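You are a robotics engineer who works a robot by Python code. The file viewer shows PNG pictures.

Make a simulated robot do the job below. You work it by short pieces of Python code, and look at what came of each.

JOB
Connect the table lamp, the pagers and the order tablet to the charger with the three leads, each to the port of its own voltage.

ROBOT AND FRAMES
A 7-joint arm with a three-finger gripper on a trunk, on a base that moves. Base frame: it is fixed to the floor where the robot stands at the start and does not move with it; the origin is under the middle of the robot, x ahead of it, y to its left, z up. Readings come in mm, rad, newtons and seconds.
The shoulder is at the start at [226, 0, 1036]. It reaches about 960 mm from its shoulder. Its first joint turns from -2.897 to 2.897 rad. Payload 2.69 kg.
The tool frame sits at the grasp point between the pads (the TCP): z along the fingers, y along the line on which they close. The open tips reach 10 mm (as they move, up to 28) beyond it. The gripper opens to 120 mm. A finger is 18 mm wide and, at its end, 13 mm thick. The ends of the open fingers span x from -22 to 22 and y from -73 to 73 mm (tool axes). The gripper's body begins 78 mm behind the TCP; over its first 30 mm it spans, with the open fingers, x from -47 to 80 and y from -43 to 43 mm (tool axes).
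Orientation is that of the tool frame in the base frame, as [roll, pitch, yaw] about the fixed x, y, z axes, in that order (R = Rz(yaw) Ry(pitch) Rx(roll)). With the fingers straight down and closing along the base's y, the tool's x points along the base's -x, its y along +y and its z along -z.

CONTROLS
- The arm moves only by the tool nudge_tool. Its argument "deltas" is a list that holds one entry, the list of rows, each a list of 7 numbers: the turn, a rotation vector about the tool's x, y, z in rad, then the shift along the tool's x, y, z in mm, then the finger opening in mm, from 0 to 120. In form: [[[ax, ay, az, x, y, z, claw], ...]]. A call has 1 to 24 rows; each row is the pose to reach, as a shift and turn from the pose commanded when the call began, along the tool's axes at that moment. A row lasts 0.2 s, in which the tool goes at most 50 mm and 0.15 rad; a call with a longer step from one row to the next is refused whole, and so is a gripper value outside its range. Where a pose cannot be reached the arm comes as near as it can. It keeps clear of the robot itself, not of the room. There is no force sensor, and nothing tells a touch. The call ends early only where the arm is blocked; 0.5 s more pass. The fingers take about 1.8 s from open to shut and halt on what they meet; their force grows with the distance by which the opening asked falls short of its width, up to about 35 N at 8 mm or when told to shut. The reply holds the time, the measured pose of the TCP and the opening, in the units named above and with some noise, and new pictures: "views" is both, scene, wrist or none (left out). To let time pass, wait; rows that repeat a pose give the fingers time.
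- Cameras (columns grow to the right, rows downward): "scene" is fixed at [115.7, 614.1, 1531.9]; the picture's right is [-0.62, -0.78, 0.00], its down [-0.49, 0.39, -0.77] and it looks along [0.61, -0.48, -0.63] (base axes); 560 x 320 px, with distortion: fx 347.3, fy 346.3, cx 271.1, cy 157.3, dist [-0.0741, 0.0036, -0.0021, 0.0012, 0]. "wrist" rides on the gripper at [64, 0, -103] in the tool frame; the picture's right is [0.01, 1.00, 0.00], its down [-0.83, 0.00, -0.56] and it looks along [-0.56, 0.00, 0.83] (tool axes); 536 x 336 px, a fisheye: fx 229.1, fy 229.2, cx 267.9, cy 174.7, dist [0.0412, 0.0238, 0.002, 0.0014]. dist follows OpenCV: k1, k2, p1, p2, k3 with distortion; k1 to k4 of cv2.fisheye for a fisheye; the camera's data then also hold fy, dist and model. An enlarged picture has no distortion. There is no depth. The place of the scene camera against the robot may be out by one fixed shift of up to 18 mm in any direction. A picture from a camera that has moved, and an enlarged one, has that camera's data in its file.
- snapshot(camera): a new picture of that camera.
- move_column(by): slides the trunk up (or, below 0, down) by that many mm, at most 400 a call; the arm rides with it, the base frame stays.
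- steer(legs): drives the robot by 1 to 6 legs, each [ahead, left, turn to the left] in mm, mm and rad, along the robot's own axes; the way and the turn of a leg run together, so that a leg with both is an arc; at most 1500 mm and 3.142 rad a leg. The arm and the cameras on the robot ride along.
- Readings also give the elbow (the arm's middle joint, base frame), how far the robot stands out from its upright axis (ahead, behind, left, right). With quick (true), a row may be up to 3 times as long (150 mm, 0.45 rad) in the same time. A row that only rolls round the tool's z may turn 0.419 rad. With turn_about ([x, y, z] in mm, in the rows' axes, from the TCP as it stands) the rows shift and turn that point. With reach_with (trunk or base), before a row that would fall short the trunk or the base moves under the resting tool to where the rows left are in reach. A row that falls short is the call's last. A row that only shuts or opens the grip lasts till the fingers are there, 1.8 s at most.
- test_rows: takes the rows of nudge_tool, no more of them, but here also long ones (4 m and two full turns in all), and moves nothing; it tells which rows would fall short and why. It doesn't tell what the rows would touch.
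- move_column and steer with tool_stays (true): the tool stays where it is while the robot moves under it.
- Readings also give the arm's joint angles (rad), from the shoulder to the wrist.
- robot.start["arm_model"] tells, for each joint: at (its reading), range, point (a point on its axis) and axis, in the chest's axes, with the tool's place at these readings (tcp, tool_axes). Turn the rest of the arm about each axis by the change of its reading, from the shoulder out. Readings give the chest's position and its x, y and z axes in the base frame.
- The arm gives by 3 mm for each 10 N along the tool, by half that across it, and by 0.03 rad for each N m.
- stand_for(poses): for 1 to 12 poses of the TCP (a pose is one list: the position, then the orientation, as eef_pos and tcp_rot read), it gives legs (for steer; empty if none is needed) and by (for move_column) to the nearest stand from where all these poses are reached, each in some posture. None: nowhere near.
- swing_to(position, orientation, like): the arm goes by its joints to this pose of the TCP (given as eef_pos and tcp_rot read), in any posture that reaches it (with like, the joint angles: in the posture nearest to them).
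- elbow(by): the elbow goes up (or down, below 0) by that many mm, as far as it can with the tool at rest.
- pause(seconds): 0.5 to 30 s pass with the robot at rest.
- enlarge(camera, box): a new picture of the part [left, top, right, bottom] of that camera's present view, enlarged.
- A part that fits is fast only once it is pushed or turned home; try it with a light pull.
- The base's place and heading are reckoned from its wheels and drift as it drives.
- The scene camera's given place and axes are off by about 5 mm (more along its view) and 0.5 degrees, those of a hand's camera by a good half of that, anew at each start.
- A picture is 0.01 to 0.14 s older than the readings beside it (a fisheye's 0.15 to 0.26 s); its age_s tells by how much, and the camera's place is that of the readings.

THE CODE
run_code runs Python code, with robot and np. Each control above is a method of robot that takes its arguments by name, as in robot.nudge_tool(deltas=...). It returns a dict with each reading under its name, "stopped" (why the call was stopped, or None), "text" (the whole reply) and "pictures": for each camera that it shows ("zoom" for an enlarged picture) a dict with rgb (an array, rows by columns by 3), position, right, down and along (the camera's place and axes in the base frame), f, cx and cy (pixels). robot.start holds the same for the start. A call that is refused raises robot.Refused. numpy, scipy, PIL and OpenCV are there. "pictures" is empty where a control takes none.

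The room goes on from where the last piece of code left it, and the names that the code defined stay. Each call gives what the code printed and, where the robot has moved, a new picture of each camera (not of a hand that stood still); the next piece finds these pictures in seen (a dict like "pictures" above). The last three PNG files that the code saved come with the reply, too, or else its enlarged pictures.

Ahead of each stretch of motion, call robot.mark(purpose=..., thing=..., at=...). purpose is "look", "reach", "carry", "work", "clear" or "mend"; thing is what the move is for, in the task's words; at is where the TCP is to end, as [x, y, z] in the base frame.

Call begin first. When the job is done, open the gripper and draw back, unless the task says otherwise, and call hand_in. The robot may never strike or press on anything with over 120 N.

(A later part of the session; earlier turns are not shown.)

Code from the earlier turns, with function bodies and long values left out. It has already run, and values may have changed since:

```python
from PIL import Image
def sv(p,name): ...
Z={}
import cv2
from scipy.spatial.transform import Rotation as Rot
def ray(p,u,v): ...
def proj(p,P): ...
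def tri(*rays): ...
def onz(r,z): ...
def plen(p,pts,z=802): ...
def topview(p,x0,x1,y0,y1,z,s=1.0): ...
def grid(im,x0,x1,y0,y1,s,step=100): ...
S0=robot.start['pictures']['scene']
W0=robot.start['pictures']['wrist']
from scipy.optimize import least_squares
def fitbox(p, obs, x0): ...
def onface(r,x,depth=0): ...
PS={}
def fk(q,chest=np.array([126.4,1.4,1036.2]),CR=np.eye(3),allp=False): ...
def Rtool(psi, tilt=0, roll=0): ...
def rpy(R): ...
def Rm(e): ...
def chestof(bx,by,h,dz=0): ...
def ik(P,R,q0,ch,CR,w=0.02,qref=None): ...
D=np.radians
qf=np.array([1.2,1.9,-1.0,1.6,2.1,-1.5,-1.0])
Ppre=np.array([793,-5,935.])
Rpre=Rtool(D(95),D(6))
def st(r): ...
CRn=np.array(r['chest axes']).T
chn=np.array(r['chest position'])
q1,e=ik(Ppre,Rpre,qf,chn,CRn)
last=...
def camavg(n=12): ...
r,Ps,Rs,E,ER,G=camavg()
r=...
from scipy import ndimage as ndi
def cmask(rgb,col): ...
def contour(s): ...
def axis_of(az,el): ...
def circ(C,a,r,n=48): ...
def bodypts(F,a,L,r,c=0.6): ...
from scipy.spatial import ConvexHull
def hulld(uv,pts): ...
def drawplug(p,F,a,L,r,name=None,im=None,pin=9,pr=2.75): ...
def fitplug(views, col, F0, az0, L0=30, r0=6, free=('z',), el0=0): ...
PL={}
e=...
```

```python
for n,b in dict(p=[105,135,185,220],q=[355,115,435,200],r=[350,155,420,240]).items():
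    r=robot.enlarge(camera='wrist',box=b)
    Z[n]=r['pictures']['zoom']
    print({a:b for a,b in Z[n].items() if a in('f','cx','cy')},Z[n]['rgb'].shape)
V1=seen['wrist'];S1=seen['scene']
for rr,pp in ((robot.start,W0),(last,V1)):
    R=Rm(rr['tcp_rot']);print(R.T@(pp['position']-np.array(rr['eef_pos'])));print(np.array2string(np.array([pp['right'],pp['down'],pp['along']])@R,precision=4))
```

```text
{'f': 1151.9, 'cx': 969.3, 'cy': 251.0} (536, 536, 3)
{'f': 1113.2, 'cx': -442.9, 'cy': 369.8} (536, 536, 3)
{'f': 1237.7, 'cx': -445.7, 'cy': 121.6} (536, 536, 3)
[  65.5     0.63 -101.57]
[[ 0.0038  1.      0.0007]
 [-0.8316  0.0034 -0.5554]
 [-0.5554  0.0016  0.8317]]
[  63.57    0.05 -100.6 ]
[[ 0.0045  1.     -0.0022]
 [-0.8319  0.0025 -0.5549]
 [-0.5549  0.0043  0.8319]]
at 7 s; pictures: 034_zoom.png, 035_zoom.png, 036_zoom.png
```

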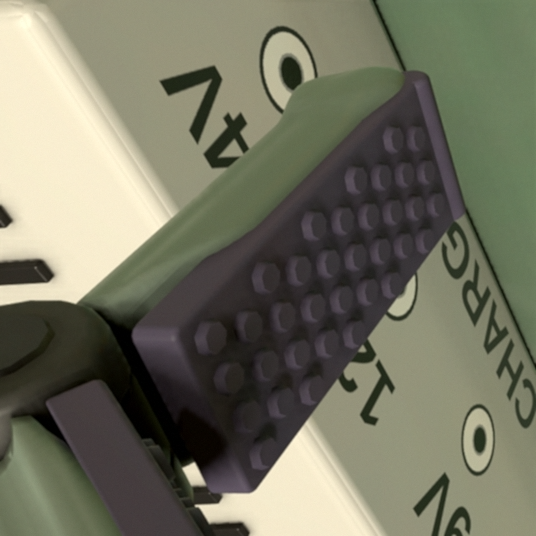

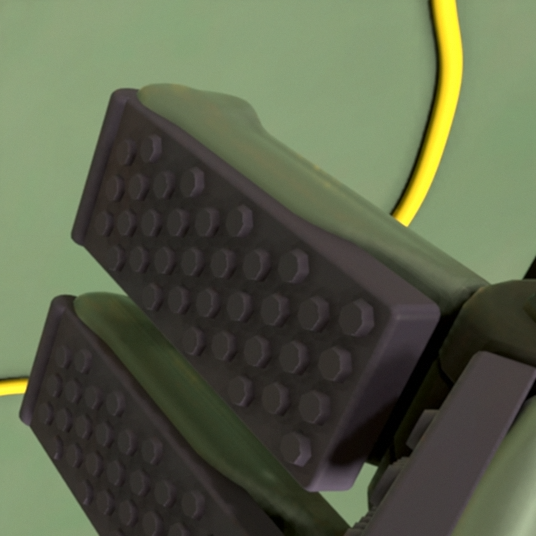

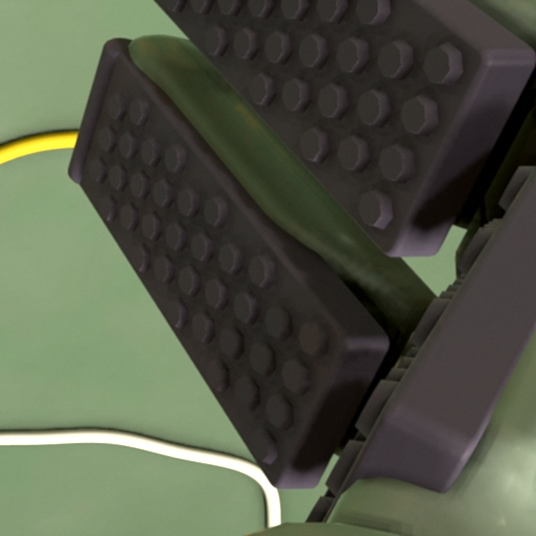

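```python
CT=np.array([64.2,0.2,-102.5]);RT=np.array([[0.005,1,-0.0007],[-0.8317,0.0035,-0.5552],[-0.5552,0.003,0.8318]])
u_,_,vt=np.linalg.svd(RT);RT=u_@vt
def intool(p):
    q=dict(p);q['position']=CT;q['right'],q['down'],q['along']=RT;return q
def ony(r,y):
    o,d=r;return o+d*(y-o[1])/d[1]
for n,y,pts in (('p',-60,[(428,74),(465,214),(176,338),(252,490)]),('q',60,[(113,92),(73,238),(396,314),(308,490)]),('r',60,[(106,42),(69,175),(347,345),(277,486)])):
    print(n,[ony(ray(intool(Z[n]),*q),y) for q in pts])
```

```text
p [array([  8.85, -60.  ,  15.68]), array([ -9.27, -60.  ,  15.18]), array([  9.62, -60.  , -33.08]), array([ -6.89, -60.  , -32.75])]
q [array([23.05, 60.  , 13.13]), array([ 5.9 , 60.  , 12.59]), array([ 23.9,  60. , -34.6]), array([  7.61,  60.  , -34.48])]
r [array([-2.38, 60.  , 13.07]), array([-19.84,  60.  ,  12.7 ]), array([ -0.98,  60.  , -34.64]), array([-16.86,  60.  , -34.59])]
at 7 s; pictures: none, as the robot has not moved
```

```python
from scipy.spatial.transform import Slerp
from scipy.interpolate import PchipInterpolator
CMD=dict(P=Ppre.copy(),R=Rpre.copy(),g=120.)
def mkrows(way,n=None,v=35,w=0.12,gfrac=(0,1)):
    # way: list of (P,R,g); smooth path through them from the commanded pose
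    Pp=np.array([CMD['P']]+[np.array(q[0],float) for q in way]);Rr=[CMD['R']]+[q[1] for q in way];Gg=np.array([CMD['g']]+[q[2] for q in way],float)
    rv=np.array([Rot.from_matrix(CMD['R'].T@R).as_rotvec() for R in Rr])
    seg=np.maximum(np.maximum(np.linalg.norm(np.diff(Pp,axis=0),axis=1)/v,np.linalg.norm(np.diff(rv,axis=0),axis=1)/w),1e-3)
    s=np.r_[0,np.cumsum(seg)]
    X=np.c_[rv,(Pp-CMD['P'])@CMD['R'],Gg]
    ip=PchipInterpolator(s,X) if len(s)>2 else (lambda t:X[0]+np.outer(t/s[-1],X[1]-X[0]))
    if n is None:n=int(min(24,max(2,np.ceil(s[-1]*1.3)+1)))
    t=np.linspace(0,1,201);vel=np.minimum(1,np.minimum(t,1-t)/0.22+0.12);c=np.r_[0,np.cumsum((vel[1:]+vel[:-1])/2)];c/=c[-1]
    rows=ip(np.interp(np.arange(1,n+1)/n,t,c)*s[-1]);rows[:,6]=np.clip(rows[:,6],0,120)
    return rows
LOG=[]
def send(rows,views='none',**kw):
    global last
    rows=np.array(rows,float)
    r=robot.nudge_tool(deltas=[rows.tolist()],**({} if views=='none' else dict(views=views)),**kw)
    P=CMD['P']+CMD['R']@rows[-1,3:6];R=CMD['R']@Rot.from_rotvec(rows[-1,:3]).as_matrix()
    CMD.update(P=P,R=R,g=float(rows[-1,6]));last=r
    q=np.array(r['joint angles']);pf,Rf=fk(q,CH0,CR0)
    print('stop',r['stopped'],'t',r['time'],'cmd',P,'read-cmd',np.array(r['eef_pos'])-P,'fk-cmd',pf-P,'rot mrad',1000*Rot.from_matrix(R.T@Rm(r['tcp_rot'])).as_rotvec(),'g',r['gripper_width'],'\n q',q,'elbow',r['elbow'],'chest',r['chest position'],r['trunk travel left (down, up)'])
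    if r['stopped']:print(r['text'])
    LOG.append((dict(CMD),r))
    return r
def go(way,**kw):return send(mkrows(way,**kw))
CH0,CR0=chestof(139.4,59,-0.003,-0.5)
def camcmd(p,C=None):
    C=C or CMD;q=dict(p);q['position']=C['P']+C['R']@CT;q['right'],q['down'],q['along']=RT@C['R'].T;return q
def zoomat(P,half=30,cam='wrist',ref=None,tool=False):
    ref=ref or (seen[cam] if cam=='scene' else (intool(W0) if tool else camcmd(W0)))
    u,v=proj(ref,P)[0]
    hw=half*(1.75 if cam=='scene' else 1)
    r=robot.enlarge(camera=cam,box=[int(round(u-hw)),int(round(v-half)),int(round(u+hw)),int(round(v+half))])
    return r['pictures']['zoom']
C1=dict(CMD)
TILT=D(6)
F=PL['o_far'][:3].copy();az=PL['o_far'][3];a=axis_of(az,0)
Rg=Rtool(az,TILT);Pg=F-23*a-24.5*Rg[:,2]
print(Pg)
robot.mark(purpose='reach',thing='orange lead, plug for the order tablet',at=list(map(float,Pg)))
r=go([(Pg+[0,0,32],Rg,30)],n=8)
```

```text
[795.64   9.04 827.37]
stop None t 9.5 cmd [795.64   9.04 859.37] read-cmd [ 2.36 -0.54  0.63] fk-cmd [1.5  1.52 0.34] rot mrad [-0.43  3.72  1.59] g 29.8 
 q [ 1.17  1.69 -1.49  2.01  1.79 -1.53 -0.86] elbow [536.9, -258.9, 1080.1] chest [262.3, 57.8, 1036.1] [-613.0, 0.0]
at 9 s; pictures: scene, wrist
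```

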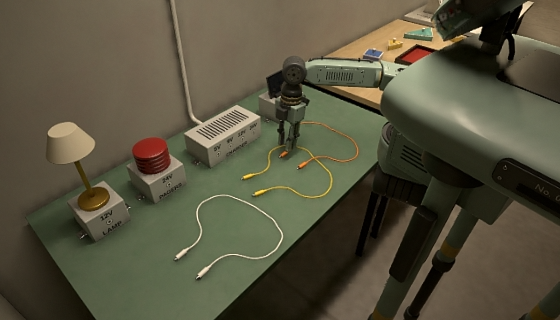

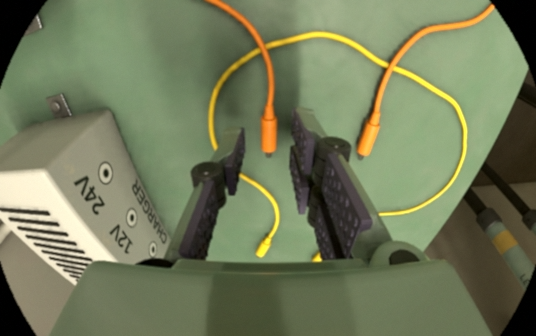

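```python
C2=dict(CMD);V2=seen['wrist'];S2=seen['scene']
Z['s']=robot.enlarge(camera='wrist',box=[222,100,322,200])['pictures']['zoom']
Z['t']=robot.enlarge(camera='wrist',box=[70,150,180,265])['pictures']['zoom']
Z['u']=robot.enlarge(camera='scene',box=[255,120,335,170])['pictures']['zoom']
x,e,nn=fitplug([camcmd(Z['s'])],'o',F,az,L0=28,r0=6,free=('z',));print(x,np.degrees(x[3]),e,nn)
x,e,nn=fitplug([camcmd(Z['m'],C1)],'o',F,az,L0=28,r0=6,free=('z',));print(x,np.degrees(x[3]),e,nn)
x,e,nn=fitplug([camcmd(Z['m'],C1),camcmd(Z['s'])],'o',F,az,L0=28,r0=6,free=('z','L','r'));print(x,np.degrees(x[3]),e,nn)
```

```text
[790.86  35.15 800.8    1.7    0.    28.     6.  ] 97.58123962380107 0.29120066817923507 492
[791.89  35.2  801.77   1.7    0.    28.     6.  ] 97.27832079400261 0.3310133792849495 599
[792.48  26.12 820.09   1.7    0.    27.62   5.45] 97.15336873321041 1.0799416602155765 893
at 9 s; pictures: 039_zoom.png, 040_zoom.png, 041_zoom.png
```

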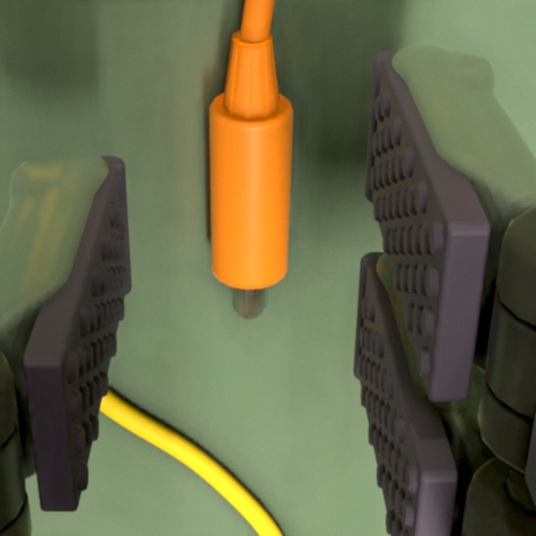

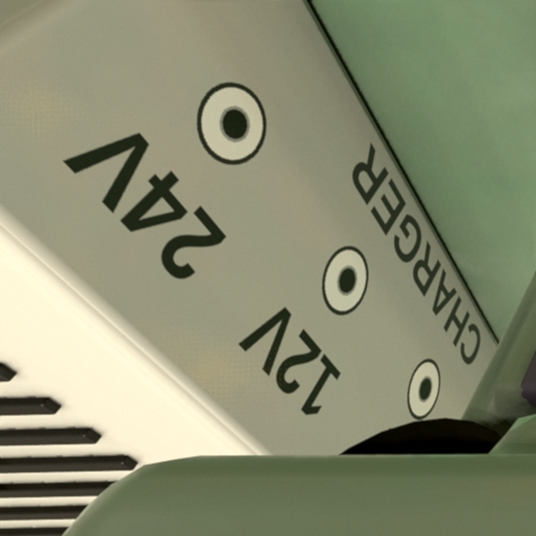

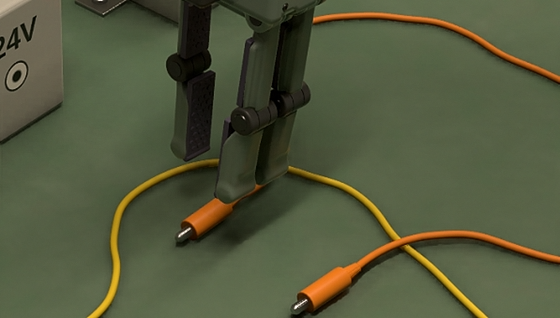

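```python
zs=intool(Z['s'])
tips=dict(th=[(124,160),(131,291)],f1=[(374,57),(365,197)],f2=[(361,257),(354,374)])
roots=dict(th=[(60,357),(76,510)],f1=[(449,223),(431,400)],f2=[(420,470)])
for yy in (15,14.5):
  for k in tips:
    y=-yy if k=='th' else yy
    print(yy,k,[ony(ray(zs,*q),y) for q in tips[k]],[ony(ray(zs,*q),y) for q in roots[k]])
# joint fit: tip z, x offset, y offset, rotation about z ; known x of the edges
def tipfit(pz,tips,g):
    xs=dict(th=(9,-9),f1=(22,4),f2=(-4,-22))
    def f(x):
        out=[]
        for k in tips:
            for q,xe in zip(tips[k],xs[k]):
                y=(-1 if k=='th' else 1)*x[4]/2;xe=xe-np.sign(xe-np.mean(xs[k]))*x[5]
                P=Rot.from_euler('z',x[3]).apply([xe,y,0])+x[:3]
                out+=list(proj(pz,P)[0]-q)
        return np.array(out)
    s=least_squares(f,[0,0,26,0,g,0.3]);return s.x,np.abs(s.fun).max()
print(tipfit(zs,tips,30))
x,e,nn=fitplug([camcmd(Z['s'])],'o',F,az,L0=28,r0=6,free=('z',));F2=x[:3];az2=x[3]
print('plug front in tool',CMD['R'].T@(F2-CMD['P']))
```

```text
15 th [array([  6.44, -15.  ,  39.95]), array([-12.37, -15.  ,  39.59])] [array([ 12.83, -15.  , -18.8 ]), array([ -4.03, -15.  , -18.23])]
15 f1 [array([23.22, 15.  , 29.19]), array([ 6.33, 15.  , 28.92])] [array([ 28.35,  15.  , -25.56]), array([ 13.55,  15.  , -26.19])]
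15 f2 [array([-1.73, 15.  , 28.96]), array([-18.41,  15.  ,  28.1 ])] [array([  5.68,  15.  , -24.82])]
14.5 th [array([  8.34, -14.5 ,  35.27]), array([ -9.85, -14.5 ,  34.91])] [array([ 14.52, -14.5 , -21.55]), array([ -1.78, -14.5 , -21.  ])]
14.5 f1 [array([24.6 , 14.5 , 24.74]), array([ 8.28, 14.5 , 24.48])] [array([ 29.56,  14.5 , -28.16]), array([ 15.26,  14.5 , -28.77])]
14.5 f2 [array([ 0.5 , 14.5 , 24.52]), array([-15.62,  14.5 ,  23.68])] [array([  7.66,  14.5 , -27.44])]
(array([ 0.03,  0.6 , 33.53, -0.  , 29.87,  0.09]), np.float64(1.2446165294521165))
plug front in tool [-20.24   1.29  61.01]
at 9 s; pictures: none, as the robot has not moved
```

```python
TILT=D(3.5)
def grasp_pose(F,az,xF=-23.2,low=-5.1,tilt=None):
    tilt=TILT if tilt is None else tilt
    R=Rtool(az,tilt);zF=(low+(22-xF)*np.sin(tilt))/np.cos(tilt)+33.6
    return F-R@np.array([xF,0.6,zF]),R
Pg,Rg=grasp_pose(F2,az2);print(Pg)
robot.mark(purpose='reach',thing='orange lead, plug for the order tablet',at=list(map(float,Pg)))
def descend_close(Pg,Rg,n=4,g=24):
    rows=mkrows([(Pg,Rg,g)],n=n)
    l=rows[-1].copy();l[6]=0
    return send(np.vstack([rows,rows[-1],l]))
r=descend_close(Pg,Rg)
C3=dict(CMD)
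Z['v']=robot.enlarge(camera='wrist',box=[235,125,305,195])['pictures']['zoom']
Z['w']=robot.enlarge(camera='scene',box=[262,132,318,166])['pictures']['zoom']
```

```text
[794.76  10.38 830.58]
stop None t 11.7 cmd [794.76  10.38 830.58] read-cmd [0.44 0.62 0.32] fk-cmd [0.04 2.13 1.71] rot mrad [-1.5  -0.91  1.52] g 11.9 
 q [ 1.16  1.68 -1.55  2.04  1.72 -1.5  -0.83] elbow [535.3, -256.8, 1074.7] chest [262.9, 58.6, 1033.1] [-613.0, 0.0]
at 12 s; pictures: scene, wrist, 043_zoom.png, 044_zoom.png
```

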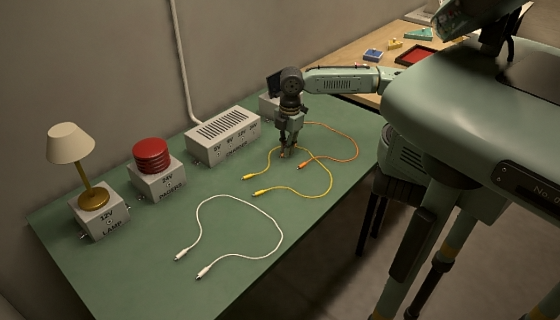

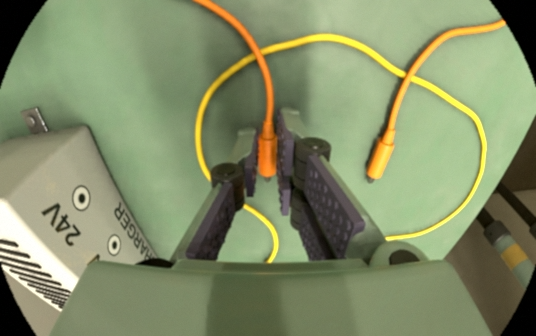

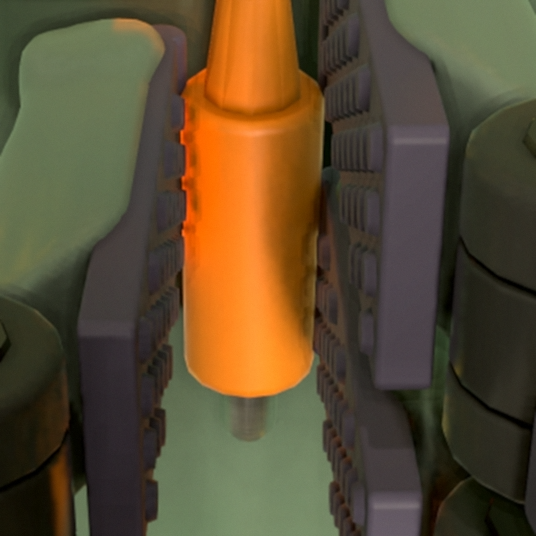

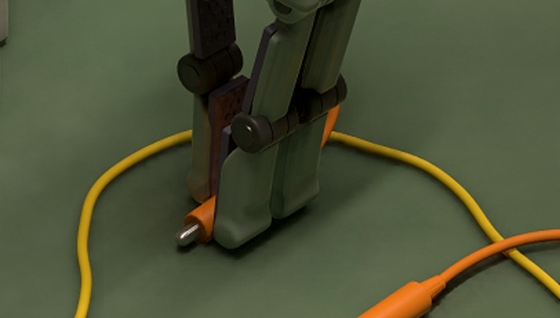

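```python
def ringfit(p,uv,rad=None,show=None):
    # centre of the pale ring round a port: ellipse on the pale/dark outer edge
    g=cv2.GaussianBlur(np.asarray(p['rgb']).astype(np.float32).mean(2),(0,0),0.6)
    c=np.array(uv,float)
    for it in range(2):
        pts=[]
        for t in np.linspace(0,2*np.pi,72,endpoint=False):
            rr=np.arange(rad*0.45,rad*1.5,0.25);xs=c[0]+rr*np.cos(t);ys=c[1]+rr*np.sin(t)
            v=ndi.map_coordinates(g,[ys,xs],order=1,mode='nearest');dv=np.gradient(v)
            k=np.argmin(dv);k2=k+np.argmin(v[k:k+int(rad*1.0)+2]);pts.append((xs[k2],ys[k2]))
        pts=np.array(pts,np.float32);e=cv2.fitEllipse(pts);c=np.array(e[0])
    return e,pts
for zn,uv,rad in (('t',(232,123),38),('t',(345,280),28),('o',(237,120),21),('o',(349,340),16)):
    print(zn,ringfit(Z[zn],uv,rad)[0])
p24=tri(ray(camcmd(Z['o'],C1),237,120),ray(camcmd(Z['t'],C2),232,123));p9=tri(ray(camcmd(Z['o'],C1),349,340),ray(camcmd(Z['t'],C2),424,389))
print(p24,p9)
for k,uv in (('24',(232,123)),('12',(345,280)),('9',(424,389))):print(k,onz(ray(camcmd(Z['t'],C2),*uv),835),PS[k])
xi,e,nn=fitplug([camcmd(Z['v'])],'o',F2,az2,L0=28,r0=6,free=('z',));print(xi,np.degrees(xi[3]),e,nn,CMD['R'].T@(xi[:3]-CMD['P']))
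drawplug(camcmd(Z['v']),xi[:3],axis_of(xi[3],xi[4]),28,6,'a.png')
for n,zn in (('o_far','m'),('o_near','n')):
    x,e,nn=fitplug([camcmd(Z[zn],C1)],'o',PL[n][:3],PL[n][3],L0=28,r0=6,free=('z',));print(n,x,e)
    PL[n]=x
for n,uv in (('o_far',(303,92)),('o_near',(393,148))):
    A=onz(ray(Z['f'],*uv),803);x,e,nn=fitplug([Z['f']],'o',A,D(96),L0=28,r0=6,free=());print('scene',n,x,e,nn)
```

```text
t ((231.42820739746094, 123.18292236328125), (65.3335189819336, 77.93782043457031), 173.2728729248047)
t ((344.8913269042969, 280.08831787109375), (43.18088150024414, 65.92251586914062), 10.395611763000488)
o ((236.1299591064453, 120.54804229736328), (32.183349609375, 47.95663833618164), 170.99462890625)
o ((348.6958312988281, 339.6730651855469), (19.346702575683594, 40.152626037597656), 1.1868592500686646)
(array([921.13,  50.37, 833.05]), [np.float64(1.1), np.float64(1.1)]) (array([903.63, 159.07, 832.76]), [np.float64(1.1), np.float64(1.1)])
24 [918.62  49.35 835.  ] [931.1   44.16 836.21]
12 [909.79 102.27 835.  ] [922.12  97.74 836.15]
9 [900.78 155.33 835.  ] [913.22 150.94 835.33]
[791.12  34.46 801.34   1.7    0.    28.     6.  ] 97.61848514941418 1.034375669987816 748 [-22.52   0.43  30.67]
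o_far [791.89  35.2  801.77   1.7    0.    28.     6.  ] 0.3310133792849495
o_near [712.4   26.26 802.38   1.63   0.    28.     6.  ] 0.3766558175905968
scene o_far [800.52  25.47 803.     1.73   0.    28.     6.  ] 0.8051647251564067 119
scene o_near [719.19  15.98 803.     1.66   0.    28.     6.  ] 0.7911914893258952 125
at 12 s; pictures: a.png
```

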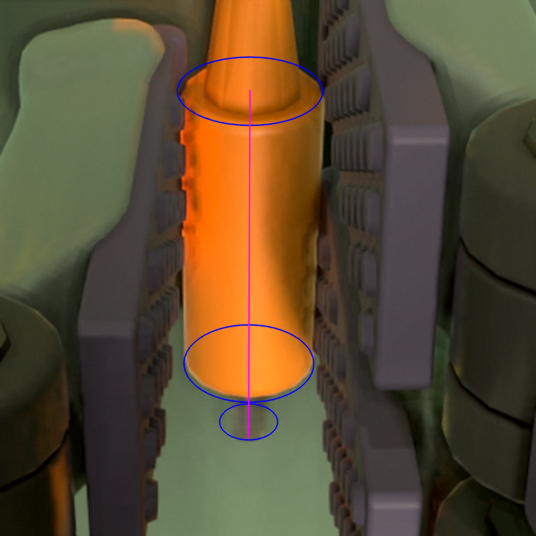

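```python
OFF=np.array([-10,7,-2.])
PORT={k:v+OFF for k,v in PS.items()}
PSI=D(9.4);nv=axis_of(PSI,0)
HOLD=dict(F=CMD['R'].T@(xi[:3]-CMD['P']),a=CMD['R'].T@axis_of(xi[3],0))
def plugpose(F,psi=None,roll=0,el=0):
    psi=PSI if psi is None else psi
    a=axis_of(psi,el);R=Rtool(psi,TILT,0);b=R@HOLD['a'];k=np.cross(b,a)
    R=Rot.from_rotvec(k/np.linalg.norm(k)*np.arcsin(np.linalg.norm(k)) if np.linalg.norm(k)>1e-9 else np.zeros(3)).as_matrix()@R
    R=Rot.from_rotvec(a*roll).as_matrix()@R
    return np.array(F,float)-R@HOLD['F'],R
F0=xi[:3]
way=[(*plugpose(F0+[0,-4,28],xi[3]),0),(*plugpose([825,-70,858],D(60)),0),(*plugpose([880,-160,846],D(18)),0),(*plugpose(PORT['ord']-30*nv),0)]
rows=mkrows(way,v=28,w=0.11);print(len(rows),np.abs(np.diff(rows,axis=0)).max(0))
t=robot.test_rows(deltas=[rows.tolist()]);print(t['text'])
```

```text
22 [ 0.01  0.    0.12 17.44 16.29 11.88  0.  ]
every row is in reach
at 12 s; pictures: scene, wrist
```

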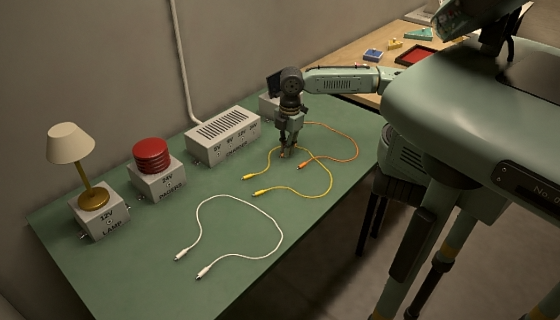

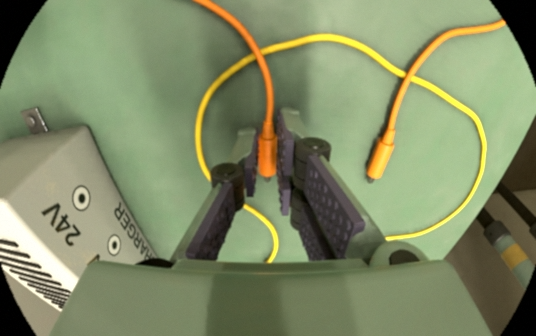

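```python
robot.mark(purpose='carry',thing='orange plug to the order tablet',at=list(map(float,way[-1][0])))
r=send(rows)
C4=dict(CMD)
Z['a1']=robot.enlarge(camera='wrist',box=[228,135,308,215])['pictures']['zoom']
Z['a2']=zoomat(PS['ord']-15*nv,17,'scene',S0)
```

```text
stop None t 16.6 cmd [ 904.73 -168.59  862.43] read-cmd [-0.33 -0.21  1.37] fk-cmd [0.21 1.7  2.94] rot mrad [ 1.4  -0.92 -3.18] g 11.9 
 q [ 1.16  1.77 -1.62  1.49  1.76 -1.48  0.16] elbow [536.1, -251.9, 1102.1] chest [264.0, 58.0, 1034.4] [-613.0, 0.0]
at 17 s; pictures: scene, wrist, 049_zoom.png, 050_zoom.png
```

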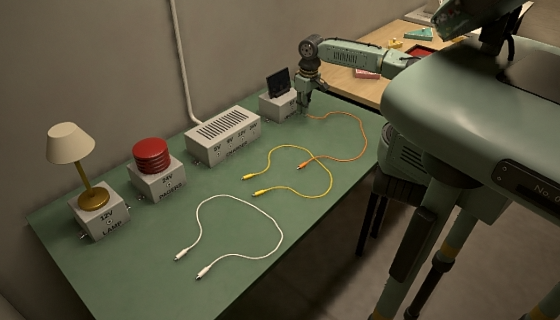

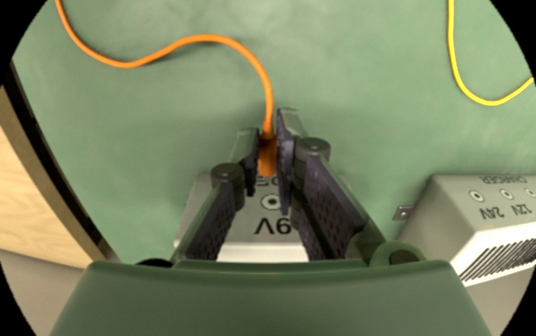

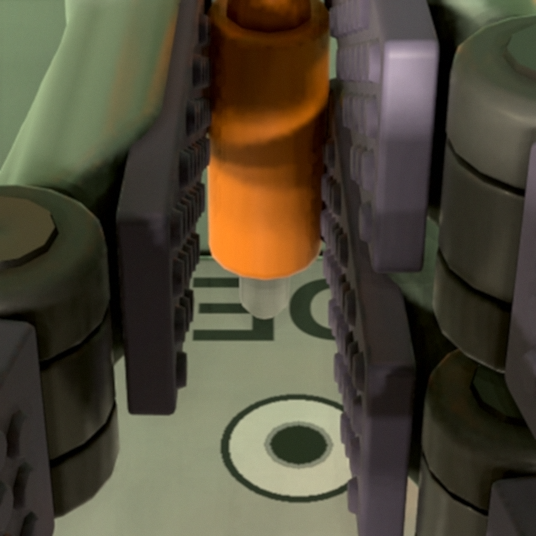

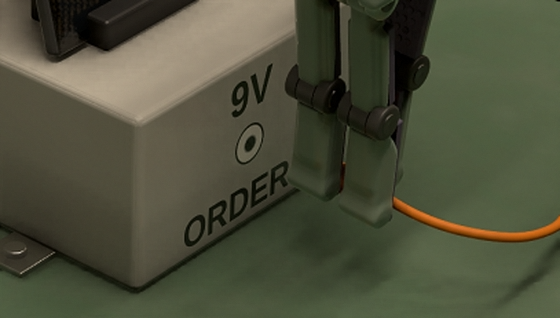

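```python
V4=seen['wrist'];S4=seen['scene']
Z['a3']=robot.enlarge(camera='wrist',box=[247,170,297,220])['pictures']['zoom']
Z['a4']=robot.enlarge(camera='wrist',box=[170,150,380,265])['pictures']['zoom']
Z['a5']=robot.enlarge(camera='wrist',box=[455,165,536,230])['pictures']['zoom']
```

```text
at 17 s; pictures: 052_zoom.png, 053_zoom.png, 054_zoom.png
```

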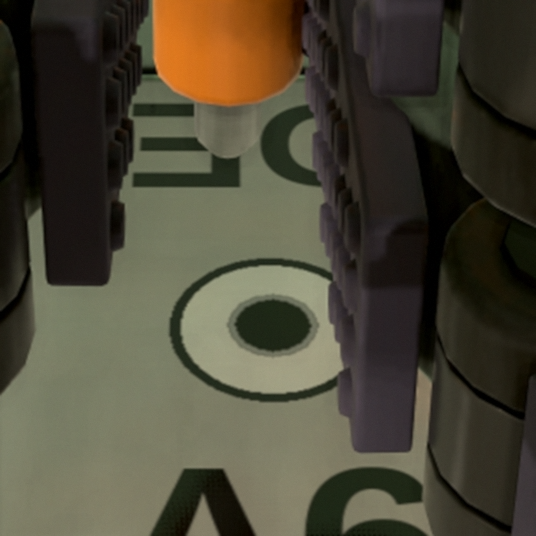

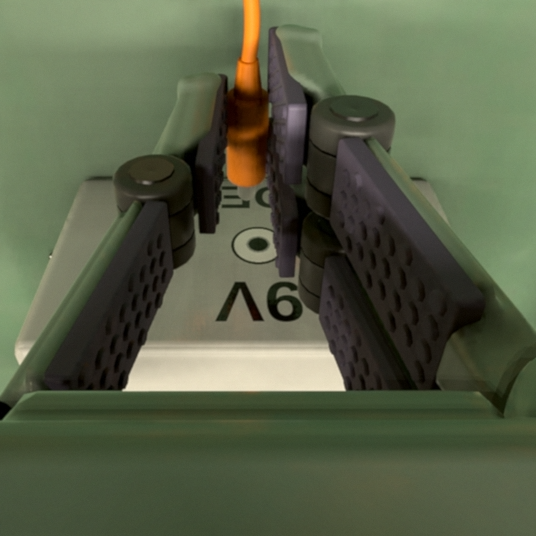

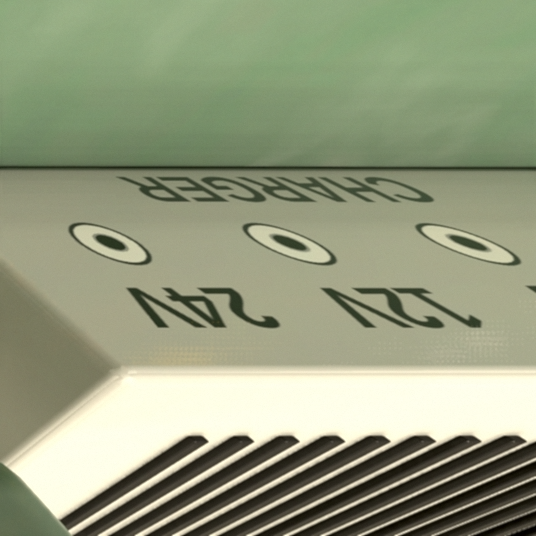

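```python
def faceaxes(psi):return axis_of(psi,0),np.array([-np.sin(psi),np.cos(psi),0]),np.array([0,0,1.])
def ringpts(p,C,psi,r0=9.7):
    # p: camera with pose; C: guess of the centre (on its ray). Returns image points of the dark ring's centre line
    g=cv2.GaussianBlur(np.asarray(p['rgb']).astype(np.float32).mean(2),(0,0),0.7)
    n,l,u=faceaxes(psi);C=np.array(C,float);ts=np.linspace(0,2*np.pi,90,endpoint=False)
    for it,wd in enumerate((2.0,1.3,1.0)):
        rr=np.arange(r0-wd,r0+wd,0.02);xy=[];uvs=[]
        for t in ts:
            dv=np.cos(t)*l+np.sin(t)*u;uv=proj(p,C+np.outer(rr,dv))
            if uv.min()<1 or uv[:,0].max()>g.shape[1]-2 or uv[:,1].max()>g.shape[0]-2:continue
            v=ndi.map_coordinates(g,[uv[:,1],uv[:,0]],order=1);k=np.argmin(v)
            if k<3 or k>len(v)-4:continue
            lo=min(v[:k].max(),v[k:].max())
            if lo-v[k]<18:continue
            h1=(v[:k].max()+v[k])/2;h2=(v[k:].max()+v[k])/2
            i1=np.nonzero(v[:k]>h1)[0][-1];i2=k+np.nonzero(v[k:]>h2)[0][0];rm=(rr[i1]+rr[i2])/2
            xy.append([rm*np.cos(t),rm*np.sin(t)]);uvs.append(proj(p,C+rm*dv)[0])
        xy=np.array(xy);uvs=np.array(uvs)
        s=least_squares(lambda x:np.linalg.norm(xy-x[:2],axis=1)-x[2],[0,0,r0],loss='cauchy',f_scale=0.12)
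        C=C+s.x[0]*l+s.x[1]*u;r0=s.x[2];ok=np.abs(s.fun)<0.3
    return uvs[ok],C,r0,np.std(s.fun[ok])
def onplane(r,P0,n):
    o,d=r;return o+d*((P0-o)@n)/(d@n)
def linepts(p,a,b,n=25,wd=6):
    g=cv2.GaussianBlur(np.asarray(p['rgb']).astype(np.float32).mean(2),(0,0),0.7);a=np.array(a,float);b=np.array(b,float)
    t=(b-a)/np.linalg.norm(b-a);m=np.array([-t[1],t[0]]);out=[]
    for s in np.linspace(0,1,n):
        ss=np.arange(-wd,wd,0.1);q=a+(b-a)*s+np.outer(ss,m);v=ndi.map_coordinates(g,[q[:,1],q[:,0]],order=3);out.append(q[np.argmin(v)])
    return np.array(out)
VIEWS={1:C1,2:C2,4:C4}
OBS=[]
def addring(vi,zn,k,uv):
    p=camcmd(Z[zn],VIEWS[vi]);C=onz(ray(p,*uv),834);uvs,C,r0,e=ringpts(p,C,PSI);print(vi,zn,k,C,round(r0,3),round(e,3),len(uvs));OBS.append(('ring',vi,zn,k,uvs))
for o in [(1,'o','24',(236,120)),(1,'o','9',(349,340)),(1,'o','5',(388,414)),(1,'p','9',(478,439)),(2,'t','24',(231,123)),(2,'t','12',(345,280)),(2,'t','9',(424,389)),(4,'a5','24',(110,243)),(4,'a5','12',(290,243)),(4,'a5','9',(468,243)),(4,'a3','ord',(273,327)),(4,'a1','ord',(298,446))]:addring(*o)
for vi,zn,k,a_,b_ in [(1,'o','24',(256,8),(300,112)),(1,'o','24',(346,215),(420,380)),(2,'t','24',(311,6),(493,335)),(4,'a5','24',(5,167),(530,166)),(4,'a4','ord',(92,179),(112,179)),(4,'a4','ord',(413,179),(423,179)),(4,'a3','ord',(143,71),(155,71))]:
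    q=linepts(Z[zn],a_,b_,n=10);OBS.append(('edge',vi,zn,k,q));print(zn,q[0],q[-1],onz(ray(camcmd(Z[zn],VIEWS[vi]),*q[0]),795),onz(ray(camcmd(Z[zn],VIEWS[vi]),*q[-1]),795))
```

```text
1 o 24 [921.39  49.97 833.96] 8.533 0.019 62
1 o 9 [904.06 157.08 833.86] 8.642 0.044 50
1 o 5 [895.05 209.75 834.51] 8.524 0.036 32
1 p 9 [903.85 157.1  834.02] 8.583 0.036 90
2 t 24 [919.72  50.72 833.59] 8.48 0.028 90
2 t 12 [910.63 103.9  833.75] 8.538 0.053 90
2 t 9 [901.59 157.06 833.89] 8.589 0.074 85
4 a5 24 [921.7   46.78 833.81] 8.408 0.04 90
4 a5 12 [912.91  98.66 833.92] 8.436 0.052 86
4 a5 9 [904.17 150.23 834.03] 8.409 0.06 71
4 a3 ord [ 955.63 -155.79  833.97] 8.481 0.035 67
4 a1 ord [ 955.6  -155.82  833.96] 8.478 0.05 68
o [255.36   8.27] [300.92 111.61] [926.1   27.06 795.  ] [919.4   68.21 795.  ]
o [346.46 214.8 ] [419.54 380.2 ] [911.03 119.46 795.  ] [892.19 234.6  795.  ]
t [311.18   5.9 ] [493.7  334.61] [921.66  43.91 795.  ] [897.87 185.   795.  ]
a5 [  5.  166.9] [530.  167.9] [922.68  48.7  795.  ] [892.51 229.19 795.  ]
a4 [ 92.  178.3] [112.  177.5] [ 967.9  -219.63  795.  ] [ 966.18 -211.83  795.  ]
a4 [413.  178.2] [423.  179.3] [946.6  -94.32 795.  ] [946.46 -90.22 795.  ]
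a3 [143.   71.5] [155.   72.1] [ 958.92 -168.06  795.  ] [ 958.79 -166.83  795.  ]
at 17 s; pictures: none, as the robot has not moved
```

```python
def plugobs(p,col,x,thr=2.5):
    c=contour(cmask(p['rgb'],col));a=axis_of(x[3],x[4]);d=hulld(proj(p,bodypts(x[:3],a,x[5],x[6])),c)
    rel=hulld(proj(p,np.vstack([circ(x[:3]-(x[5]-1)*a,a,4.9),circ(x[:3]-(x[5]+12)*a,a,3.5)])),c)
    c=c[(np.abs(d)<thr)&(rel>1)];return c[::max(1,len(c)//60)]
PLI={}
for vi,zn,k in ((1,'m','o_far'),(1,'n','o_near'),(2,'s','o_far')):
    p=camcmd(Z[zn],VIEWS[vi]);x,e,nn=fitplug([p],'o',PL[k][:3],PL[k][3],L0=28,r0=6,free=('z',));OBS.append(('plug',vi,zn,k,plugobs(p,'o',x)));PLI[k]=x
BOXOF={'5':'ch','9':'ch','12':'ch','24':'ch','ord':'ord','pag':'pag','lamp':'lamp'}
SLOT={'24':0,'12':1,'9':2,'5':3}
PAR=dict(ct=np.zeros(3),cr=np.zeros(3),zt=np.array([795.]),h=np.array([39.]),rr=np.array([8.5]),sp=np.array([54.]),pr=np.array([6.,28.]),
 ch=np.array([921,50,PSI]),ord=np.array([955.6,-155.8,PSI]),pag=np.r_[PORT['pag'][:2],PSI],lamp=np.r_[PORT['lamp'][:2],PSI],eo=np.array([0.]))
for k,x in PLI.items():PAR[k]=x[[0,1,3]].copy()
def camv(p,vi,Q):
    C=VIEWS[vi];dv=Q['v%d'%vi];R=C['R']@Rot.from_rotvec(dv[3:]).as_matrix();P=C['P']+dv[:3]
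    q=dict(p);q['position']=P+R@(CT+Q['ct']);q['right'],q['down'],q['along']=RT@Rot.from_rotvec(Q['cr']).as_matrix().T@R.T;return q
def portpos(k,Q):
    b=Q[BOXOF[k]];n,l,u=faceaxes(b[2]);return np.array([b[0],b[1],Q['zt'][0]+Q['h'][0]])+l*Q['sp'][0]*SLOT.get(k,0),b[2]
def rays(p,uv):
    uv=np.asarray(uv,float);d=np.c_[(uv[:,0]-p['cx'])/p['f'],(uv[:,1]-p['cy'])/p['f'],np.ones(len(uv))]@np.array([p['right'],p['down'],p['along']]);return p['position'],d
def obsres(o,Q):
    t,vi,zn,k,uv=o;p=camv(Z[zn],vi,Q)
    if t=='plug':
        x=Q[k];return hulld(proj(p,bodypts(np.array([x[0],x[1],Q['zt'][0]+Q['pr'][0]]),axis_of(x[2],0),Q['pr'][1],Q['pr'][0])),uv)/1.2
    C,psi=portpos(k,Q);n,l,u=faceaxes(psi);o_,d=rays(p,uv);X=o_+d*(((C-o_)@n)/(d@n))[:,None]
    if t=='ring':return (np.linalg.norm(X-C,axis=1)-Q['rr'][0])/0.25
    return (X[:,2]-Q['zt'][0]-Q['eo'][0])/0.8
def bundle(verbose=True):
    for vi in VIEWS:PAR.setdefault('v%d'%vi,np.zeros(6))
    used={BOXOF[o[3]] for o in OBS if o[0]!='plug'}|{o[3] for o in OBS if o[0]=='plug'}
    ks=['ct','cr','zt','h','rr','sp','pr','eo']+sorted(used)+['v%d'%v for v in VIEWS];sz=np.cumsum([0]+[len(PAR[k]) for k in ks])
    def un(x):
        Q=dict(PAR);Q.update({k:x[sz[i]:sz[i+1]] for i,k in enumerate(ks)});return Q
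    def f(x):
        Q=un(x);out=[obsres(o,Q) for o in OBS]
        out+=[Q['ct']/[1.5,1.5,1.0],Q['cr']/0.005,(Q['pr']-[6,28])/[0.04,0.3],Q['eo']/0.4]+[Q['v%d'%v]/np.r_[[0.7]*3,[0.003]*3] for v in VIEWS]
        out+=[(Q[b][2:]-PSI)/0.03 for b in ('ch','ord','pag','lamp') if b in used]
        return np.concatenate(out)
    s=least_squares(f,np.concatenate([PAR[k] for k in ks]),x_scale='jac',max_nfev=25);PAR.update(un(s.x))
    cov=np.linalg.inv(s.jac.T@s.jac);sd=un(np.sqrt(np.diag(cov)))
    if verbose:
        for k in ks:
            sc=np.array([1,1,1,1e3,1e3,1e3]) if k[0]=='v' else (1e3 if k=='cr' else (np.array([1,1,57.3]) if k in used else 1))
            print(k,PAR[k]*sc,'+-',sd[k]*sc)
        print([(o[2],o[3],o[0][0],round(float(np.sqrt(np.mean(obsres(o,PAR)**2))),2)) for o in OBS])
bundle()
```

```text
ct [ 0.65 -1.43 -0.02] +- [0.72 0.78 1.  ]
cr [-3.12  0.89 -1.29] +- [1.9  1.84 4.7 ]
zt [794.57] +- [1.46]
h [37.89] +- [0.39]
rr [8.59] +- [0.05]
sp [54.15] +- [0.31]
pr [ 5.99 28.19] +- [0.03 0.16]
eo [0.15] +- [0.38]
ch [921.85  50.13   9.57] +- [1.41 1.44 0.28]
o_far [792.23  34.61  97.57] +- [1.08 1.11 0.31]
o_near [712.45  25.67  93.56] +- [1.08 1.09 0.34]
ord [ 956.8  -156.42    9.51] +- [1.27 1.15 0.3 ]
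v1 [-0.43  0.25 -0.92  1.5   1.02 -2.47] +- [0.49 0.49 0.49 1.95 1.81 1.75]
v2 [ 0.63 -0.1   0.42 -3.26  2.15  3.96] +- [0.5  0.5  0.45 1.91 1.77 1.77]
v4 [-0.2  -0.14  0.5   0.05 -3.11 -2.33] +- [0.67 0.67 0.47 1.96 2.09 1.82]
[('o', '24', 'r', 0.22), ('o', '9', 'r', 0.61), ('o', '5', 'r', 0.55), ('p', '9', 'r', 0.43), ('t', '24', 'r', 0.27), ('t', '12', 'r', 0.15), ('t', '9', 'r', 0.2), ('a5', '24', 'r', 0.18), ('a5', '12', 'r', 0.25), ('a5', '9', 'r', 0.28), ('a3', 'ord', 'r', 0.16), ('a1', 'ord', 'r', 0.21), ('o', '24', 'e', 0.24), ('o', '24', 'e', 0.32), ('t', '24', 'e', 0.48), ('a5', '24', 'e', 0.08), ('a4', 'ord', 'e', 0.25), ('a4', 'ord', 'e', 0.28), ('a3', 'ord', 'e', 0.07), ('m', 'o_far', 'p', 0.25), ('n', 'o_near', 'p', 0.3), ('s', 'o_far', 'p', 0.27)]
at 17 s; pictures: none, as the robot has not moved
```

```python
def chan(rgb,col):
    a=np.asarray(rgb).astype(np.float32)
    s={'o':a[...,0]-a[...,2],'y':(a[...,0]+a[...,1])/2-a[...,2],'w':a.mean(2)}[col]
    return cv2.GaussianBlur(s,(0,0),0.7)
def edgefit(p,col,x,free=(0,1,2,3),front_only=False,wds=(8,4,3),minc=4):
    x=np.array(x,float);g=chan(p['rgb'],col);free=list(free)
    for wd in wds:
        a=axis_of(x[3],x[4]);uv=proj(p,bodypts(x[:3],a,x[5],x[6]));h=ConvexHull(uv);V=uv[h.vertices];V=np.vstack([V,V[:1]])
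        s=np.r_[0,np.cumsum(np.linalg.norm(np.diff(V,axis=0),axis=1))];ss=np.linspace(0,s[-1],220,endpoint=False)
        Q=np.c_[np.interp(ss,s,V[:,0]),np.interp(ss,s,V[:,1])]
        N=h.equations[np.argmax(Q@h.equations[:,:2].T+h.equations[:,2],axis=1),:2]
        rel=hulld(proj(p,np.vstack([circ(x[:3]-(x[5]-1)*a,a,4.9),circ(x[:3]-(x[5]+12)*a,a,3.5)])),Q);pts=[]
        for q,n,re in zip(Q,N,rel):
            if re<2:continue
            t=np.arange(-wd,wd+.01,0.1);c=q+np.outer(t,n)
            if c.min()<1 or c.max()>min(g.shape)-2:continue
            v=ndi.map_coordinates(g,[c[:,1],c[:,0]],order=3,prefilter=False);dv=np.gradient(v)*10;k=np.argmin(dv)
            if 0<k<len(t)-1 and dv[k]<-minc:pts.append(c[k])
        pts=np.array(pts)
        def f(y):
            xx=x.copy();xx[free]=y;return hulld(proj(p,bodypts(xx[:3],axis_of(xx[3],xx[4]),xx[5],xx[6])),pts)
        s=least_squares(f,x[free],loss='cauchy',f_scale=0.7,x_scale=np.array([1,1,1,.03,.03,1,.2])[free]);x[free]=s.x
    return x,float(np.median(np.abs(s.fun))),pts
def showfit(p,x,pts,name,k=None):
    im=drawplug(p,x[:3],axis_of(x[3],x[4]),x[5],x[6])
    for q in pts:cv2.circle(im,(int(round(q[0])),int(round(q[1]))),1,(0,255,255),-1)
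    if k:
        C,psi=portpos(k,PAR);uv=proj(p,circ(C,axis_of(psi,0),PAR['rr'][0]));cv2.polylines(im,[np.round(uv*16).astype(np.int32)],True,(255,0,0),1,cv2.LINE_AA,4)
    Image.fromarray(im).save(name)
for vi,zn,k in ((1,'m','o_far'),(1,'n','o_near'),(2,'s','o_far')):
    p=camv(Z[zn],vi,PAR);x,e,pts=edgefit(p,'o',[*PAR[k][:2],800.6,PAR[k][2],0,28,6],free=(0,1,3,5,6));print(zn,x,e,len(pts))
VIEWS[3]=C3;PAR['v3']=np.zeros(6)
p=camv(Z['v'],3,PAR);x,e,pts=edgefit(p,'o',[*PAR['o_far'][:2],800.6,PAR['o_far'][2],0,28.1,6]);print('v',x,np.degrees(x[3]),e,len(pts),C3['R'].T@(x[:3]-C3['P']));showfit(p,x,pts,'b.png')
p=camv(Z['a1'],4,PAR);Fg=CMD['P']+CMD['R']@(C3['R'].T@(x[:3]-C3['P']))
for fr in ((0,1,2,3),(0,1,2,3,4)):
    x,e,pts=edgefit(p,'o',[*Fg,PSI,0,28.1,6],free=fr);print('a1',x,np.degrees(x[3:5]),e,len(pts),CMD['R'].T@(x[:3]-CMD['P']))
    C,psi=portpos('ord',PAR);print('port - front (ahead,left,up)',np.array(faceaxes(psi))@(C-x[:3]))
showfit(p,x,pts,'a.png','ord')
```

```text
m [792.25  34.49 800.6    1.7    0.    28.01   5.87] 0.10223337947705602 190
n [712.57  25.51 800.6    1.63   0.    27.91   5.96] 0.09950678470596586 190
s [792.26  34.43 800.6    1.7    0.    27.94   5.86] 0.10104034686480645 188
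v [791.86  36.19 798.04   1.69   0.    28.1    6.  ] 96.67980134715089 0.42685557675832797 178 [-23.93  -0.53  34.06]
a1 [ 931.08 -164.9   829.39    0.15    0.     28.1     6.  ] [8.46 0.  ] 0.4842258274623532 140 [-24.53  -0.65  34.6 ]
port - front (ahead,left,up) [26.77  4.11  3.07]
a1 [ 930.93 -164.93  830.03    0.15    0.07   28.1     6.  ] [8.31 4.08] 0.4916134940471011 145 [-24.41  -0.65  33.96]
port - front (ahead,left,up) [26.93  4.12  2.43]
at 17 s; pictures: b.png, a.png
```

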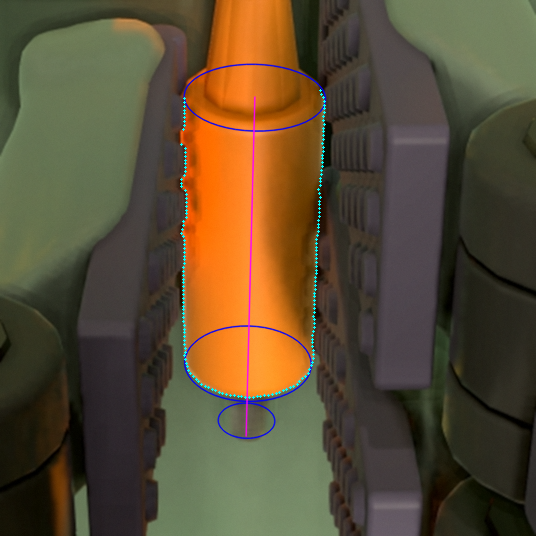

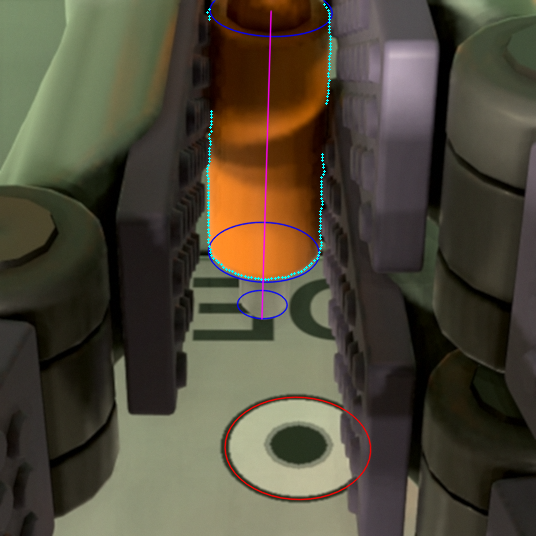

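```python
p=camv(Z['a1'],4,PAR);x,e,pts=edgefit(p,'o',[*Fg,PSI,0,28.0,5.87]);C,psi=portpos('ord',PAR);FA=np.array(faceaxes(psi))
print(x,CMD['R'].T@(x[:3]-CMD['P']),FA@(C-x[:3]))
tip=onz(ray(p,265,317),x[2]);print('port-tip',FA@(C-tip))
dv=FA@(C-x[:3])
robot.mark(purpose='carry',thing='orange plug to the order tablet',at=list(map(float,CMD['P']+FA.T@[dv[0],3.8,0])))
r=go([(CMD['P']+FA.T@[dv[0]-12.5,3.8,0.1],CMD['R'],0)],n=4)
C5=dict(CMD);VIEWS[5]=C5
Z['b1']=robot.enlarge(camera='wrist',box=[236,140,300,204])['pictures']['zoom']
Z['b2']=zoomat(PS['ord']-8*nv,14,'scene',S0)
```

```text
[ 929.03 -165.26  832.19    0.15    0.     28.      5.87] [-22.63  -0.67  31.68] [28.85  4.13  0.27]
port-tip [19.43  3.92  0.27]
stop None t 17.7 cmd [ 920.23 -162.14  862.53] read-cmd [ 1.17 -0.66  0.07] fk-cmd [0.68 1.98 0.34] rot mrad [2.83 0.09 3.81] g 11.9 
 q [ 1.1   1.76 -1.62  1.43  1.75 -1.48  0.16] elbow [555.2, -243.2, 1098.9] chest [264.1, 58.0, 1034.4] [-613.0, 0.0]
at 18 s; pictures: scene, wrist, 056_zoom.png, 057_zoom.png
```

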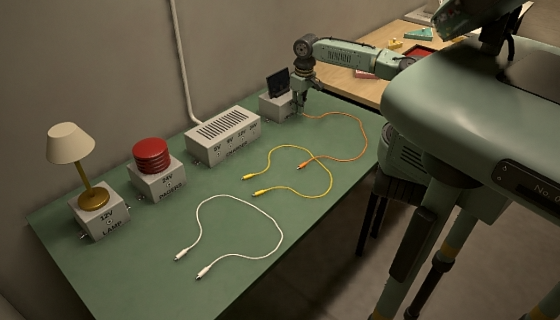

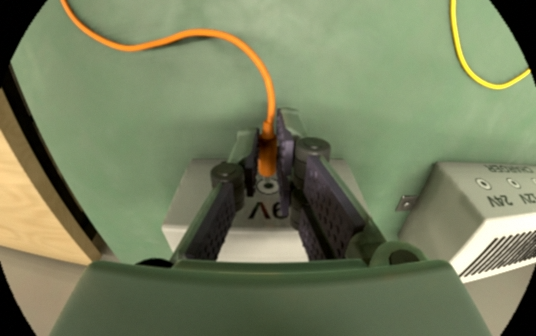

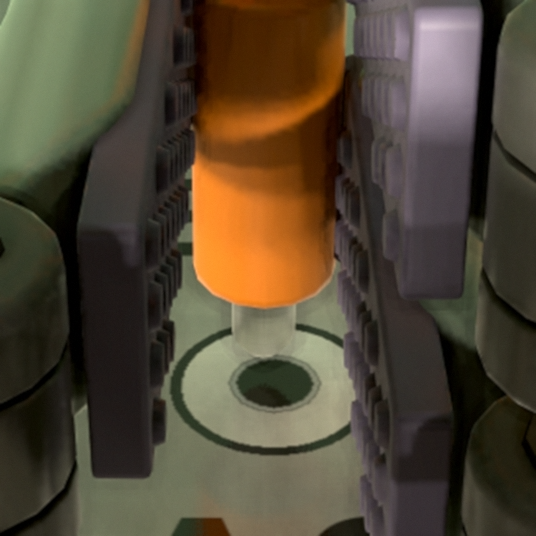

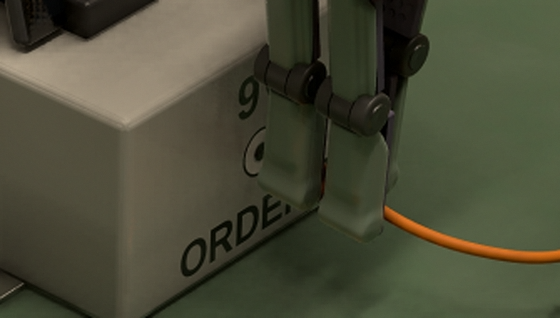

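```python
def camnow(p,C=None):
    C=C or CMD;q=dict(p);q['position']=C['P']+C['R']@(CT+PAR['ct']);q['right'],q['down'],q['along']=RT@Rot.from_rotvec(PAR['cr']).as_matrix().T@C['R'].T;return q
def portmeas(pz,k,uv=None,C=None):
    p=camnow(pz,C);C0,psi=portpos(k,PAR)
    if uv is not None:C0=onz(ray(p,*uv),C0[2])
    uvs,Cc,r0,e=ringpts(p,C0,psi,8.55)
    Cc=p['position']+(Cc-p['position'])*PAR['rr'][0]/r0
    return Cc,psi,(round(r0,3),round(e,3),len(uvs))
HOLD['F']=C4['R'].T@(x[:3]-C4['P']-PAR['v4'][:3]);
def holdmeas(pz,col,C=None,zt=None,name=None):
    C=C or CMD;p=camnow(pz,C);Fg=C['P']+C['R']@HOLD['F'];a=C['R']@HOLD['a']
    x,e,pts=edgefit(p,col,[*Fg,np.arctan2(a[1],a[0]),np.arcsin(a[2]),28.0,5.87])
    if name:showfit(p,x,pts,name)
    return x,e,C['R'].T@(x[:3]-C['P'])
for zn,Cc_,uv,tp in (('a1',C4,(298,446),(265,317)),('b1',C5,(274,387),(264,356))):
    Cp,psi,q=portmeas(Z[zn],'ord',uv,Cc_);x,e,Ft=holdmeas(Z[zn],'o',Cc_);tip=onz(ray(camnow(Z[zn],Cc_),*tp),x[2])
    print(zn,Cp,q,'Ftool',Ft,e,'port-F',FA@(Cp-x[:3]),'port-tip',FA@(Cp-tip))
V5=seen['wrist']
Z['b3']=robot.enlarge(camera='wrist',box=[170,140,380,255])['pictures']['zoom']
Z['b4']=robot.enlarge(camera='wrist',box=[455,152,536,217])['pictures']['zoom']
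```

```text
a1 [ 956.51 -156.48  832.21] (np.float64(8.579), np.float64(0.051), 68) Ftool [-22.67  -0.61  32.18] 0.48478193571895645 port-F [28.48  4.06  0.51] port-tip [19.1   3.87  0.51]
b1 [ 955.75 -155.83  833.44] (np.float64(8.677), np.float64(0.062), 66) Ftool [-21.63  -0.56  30.53] 0.40180961786931846 port-F [12.62  0.98  0.05] port-tip [3.24 0.83 0.05]
at 18 s; pictures: 059_zoom.png, 060_zoom.png
```

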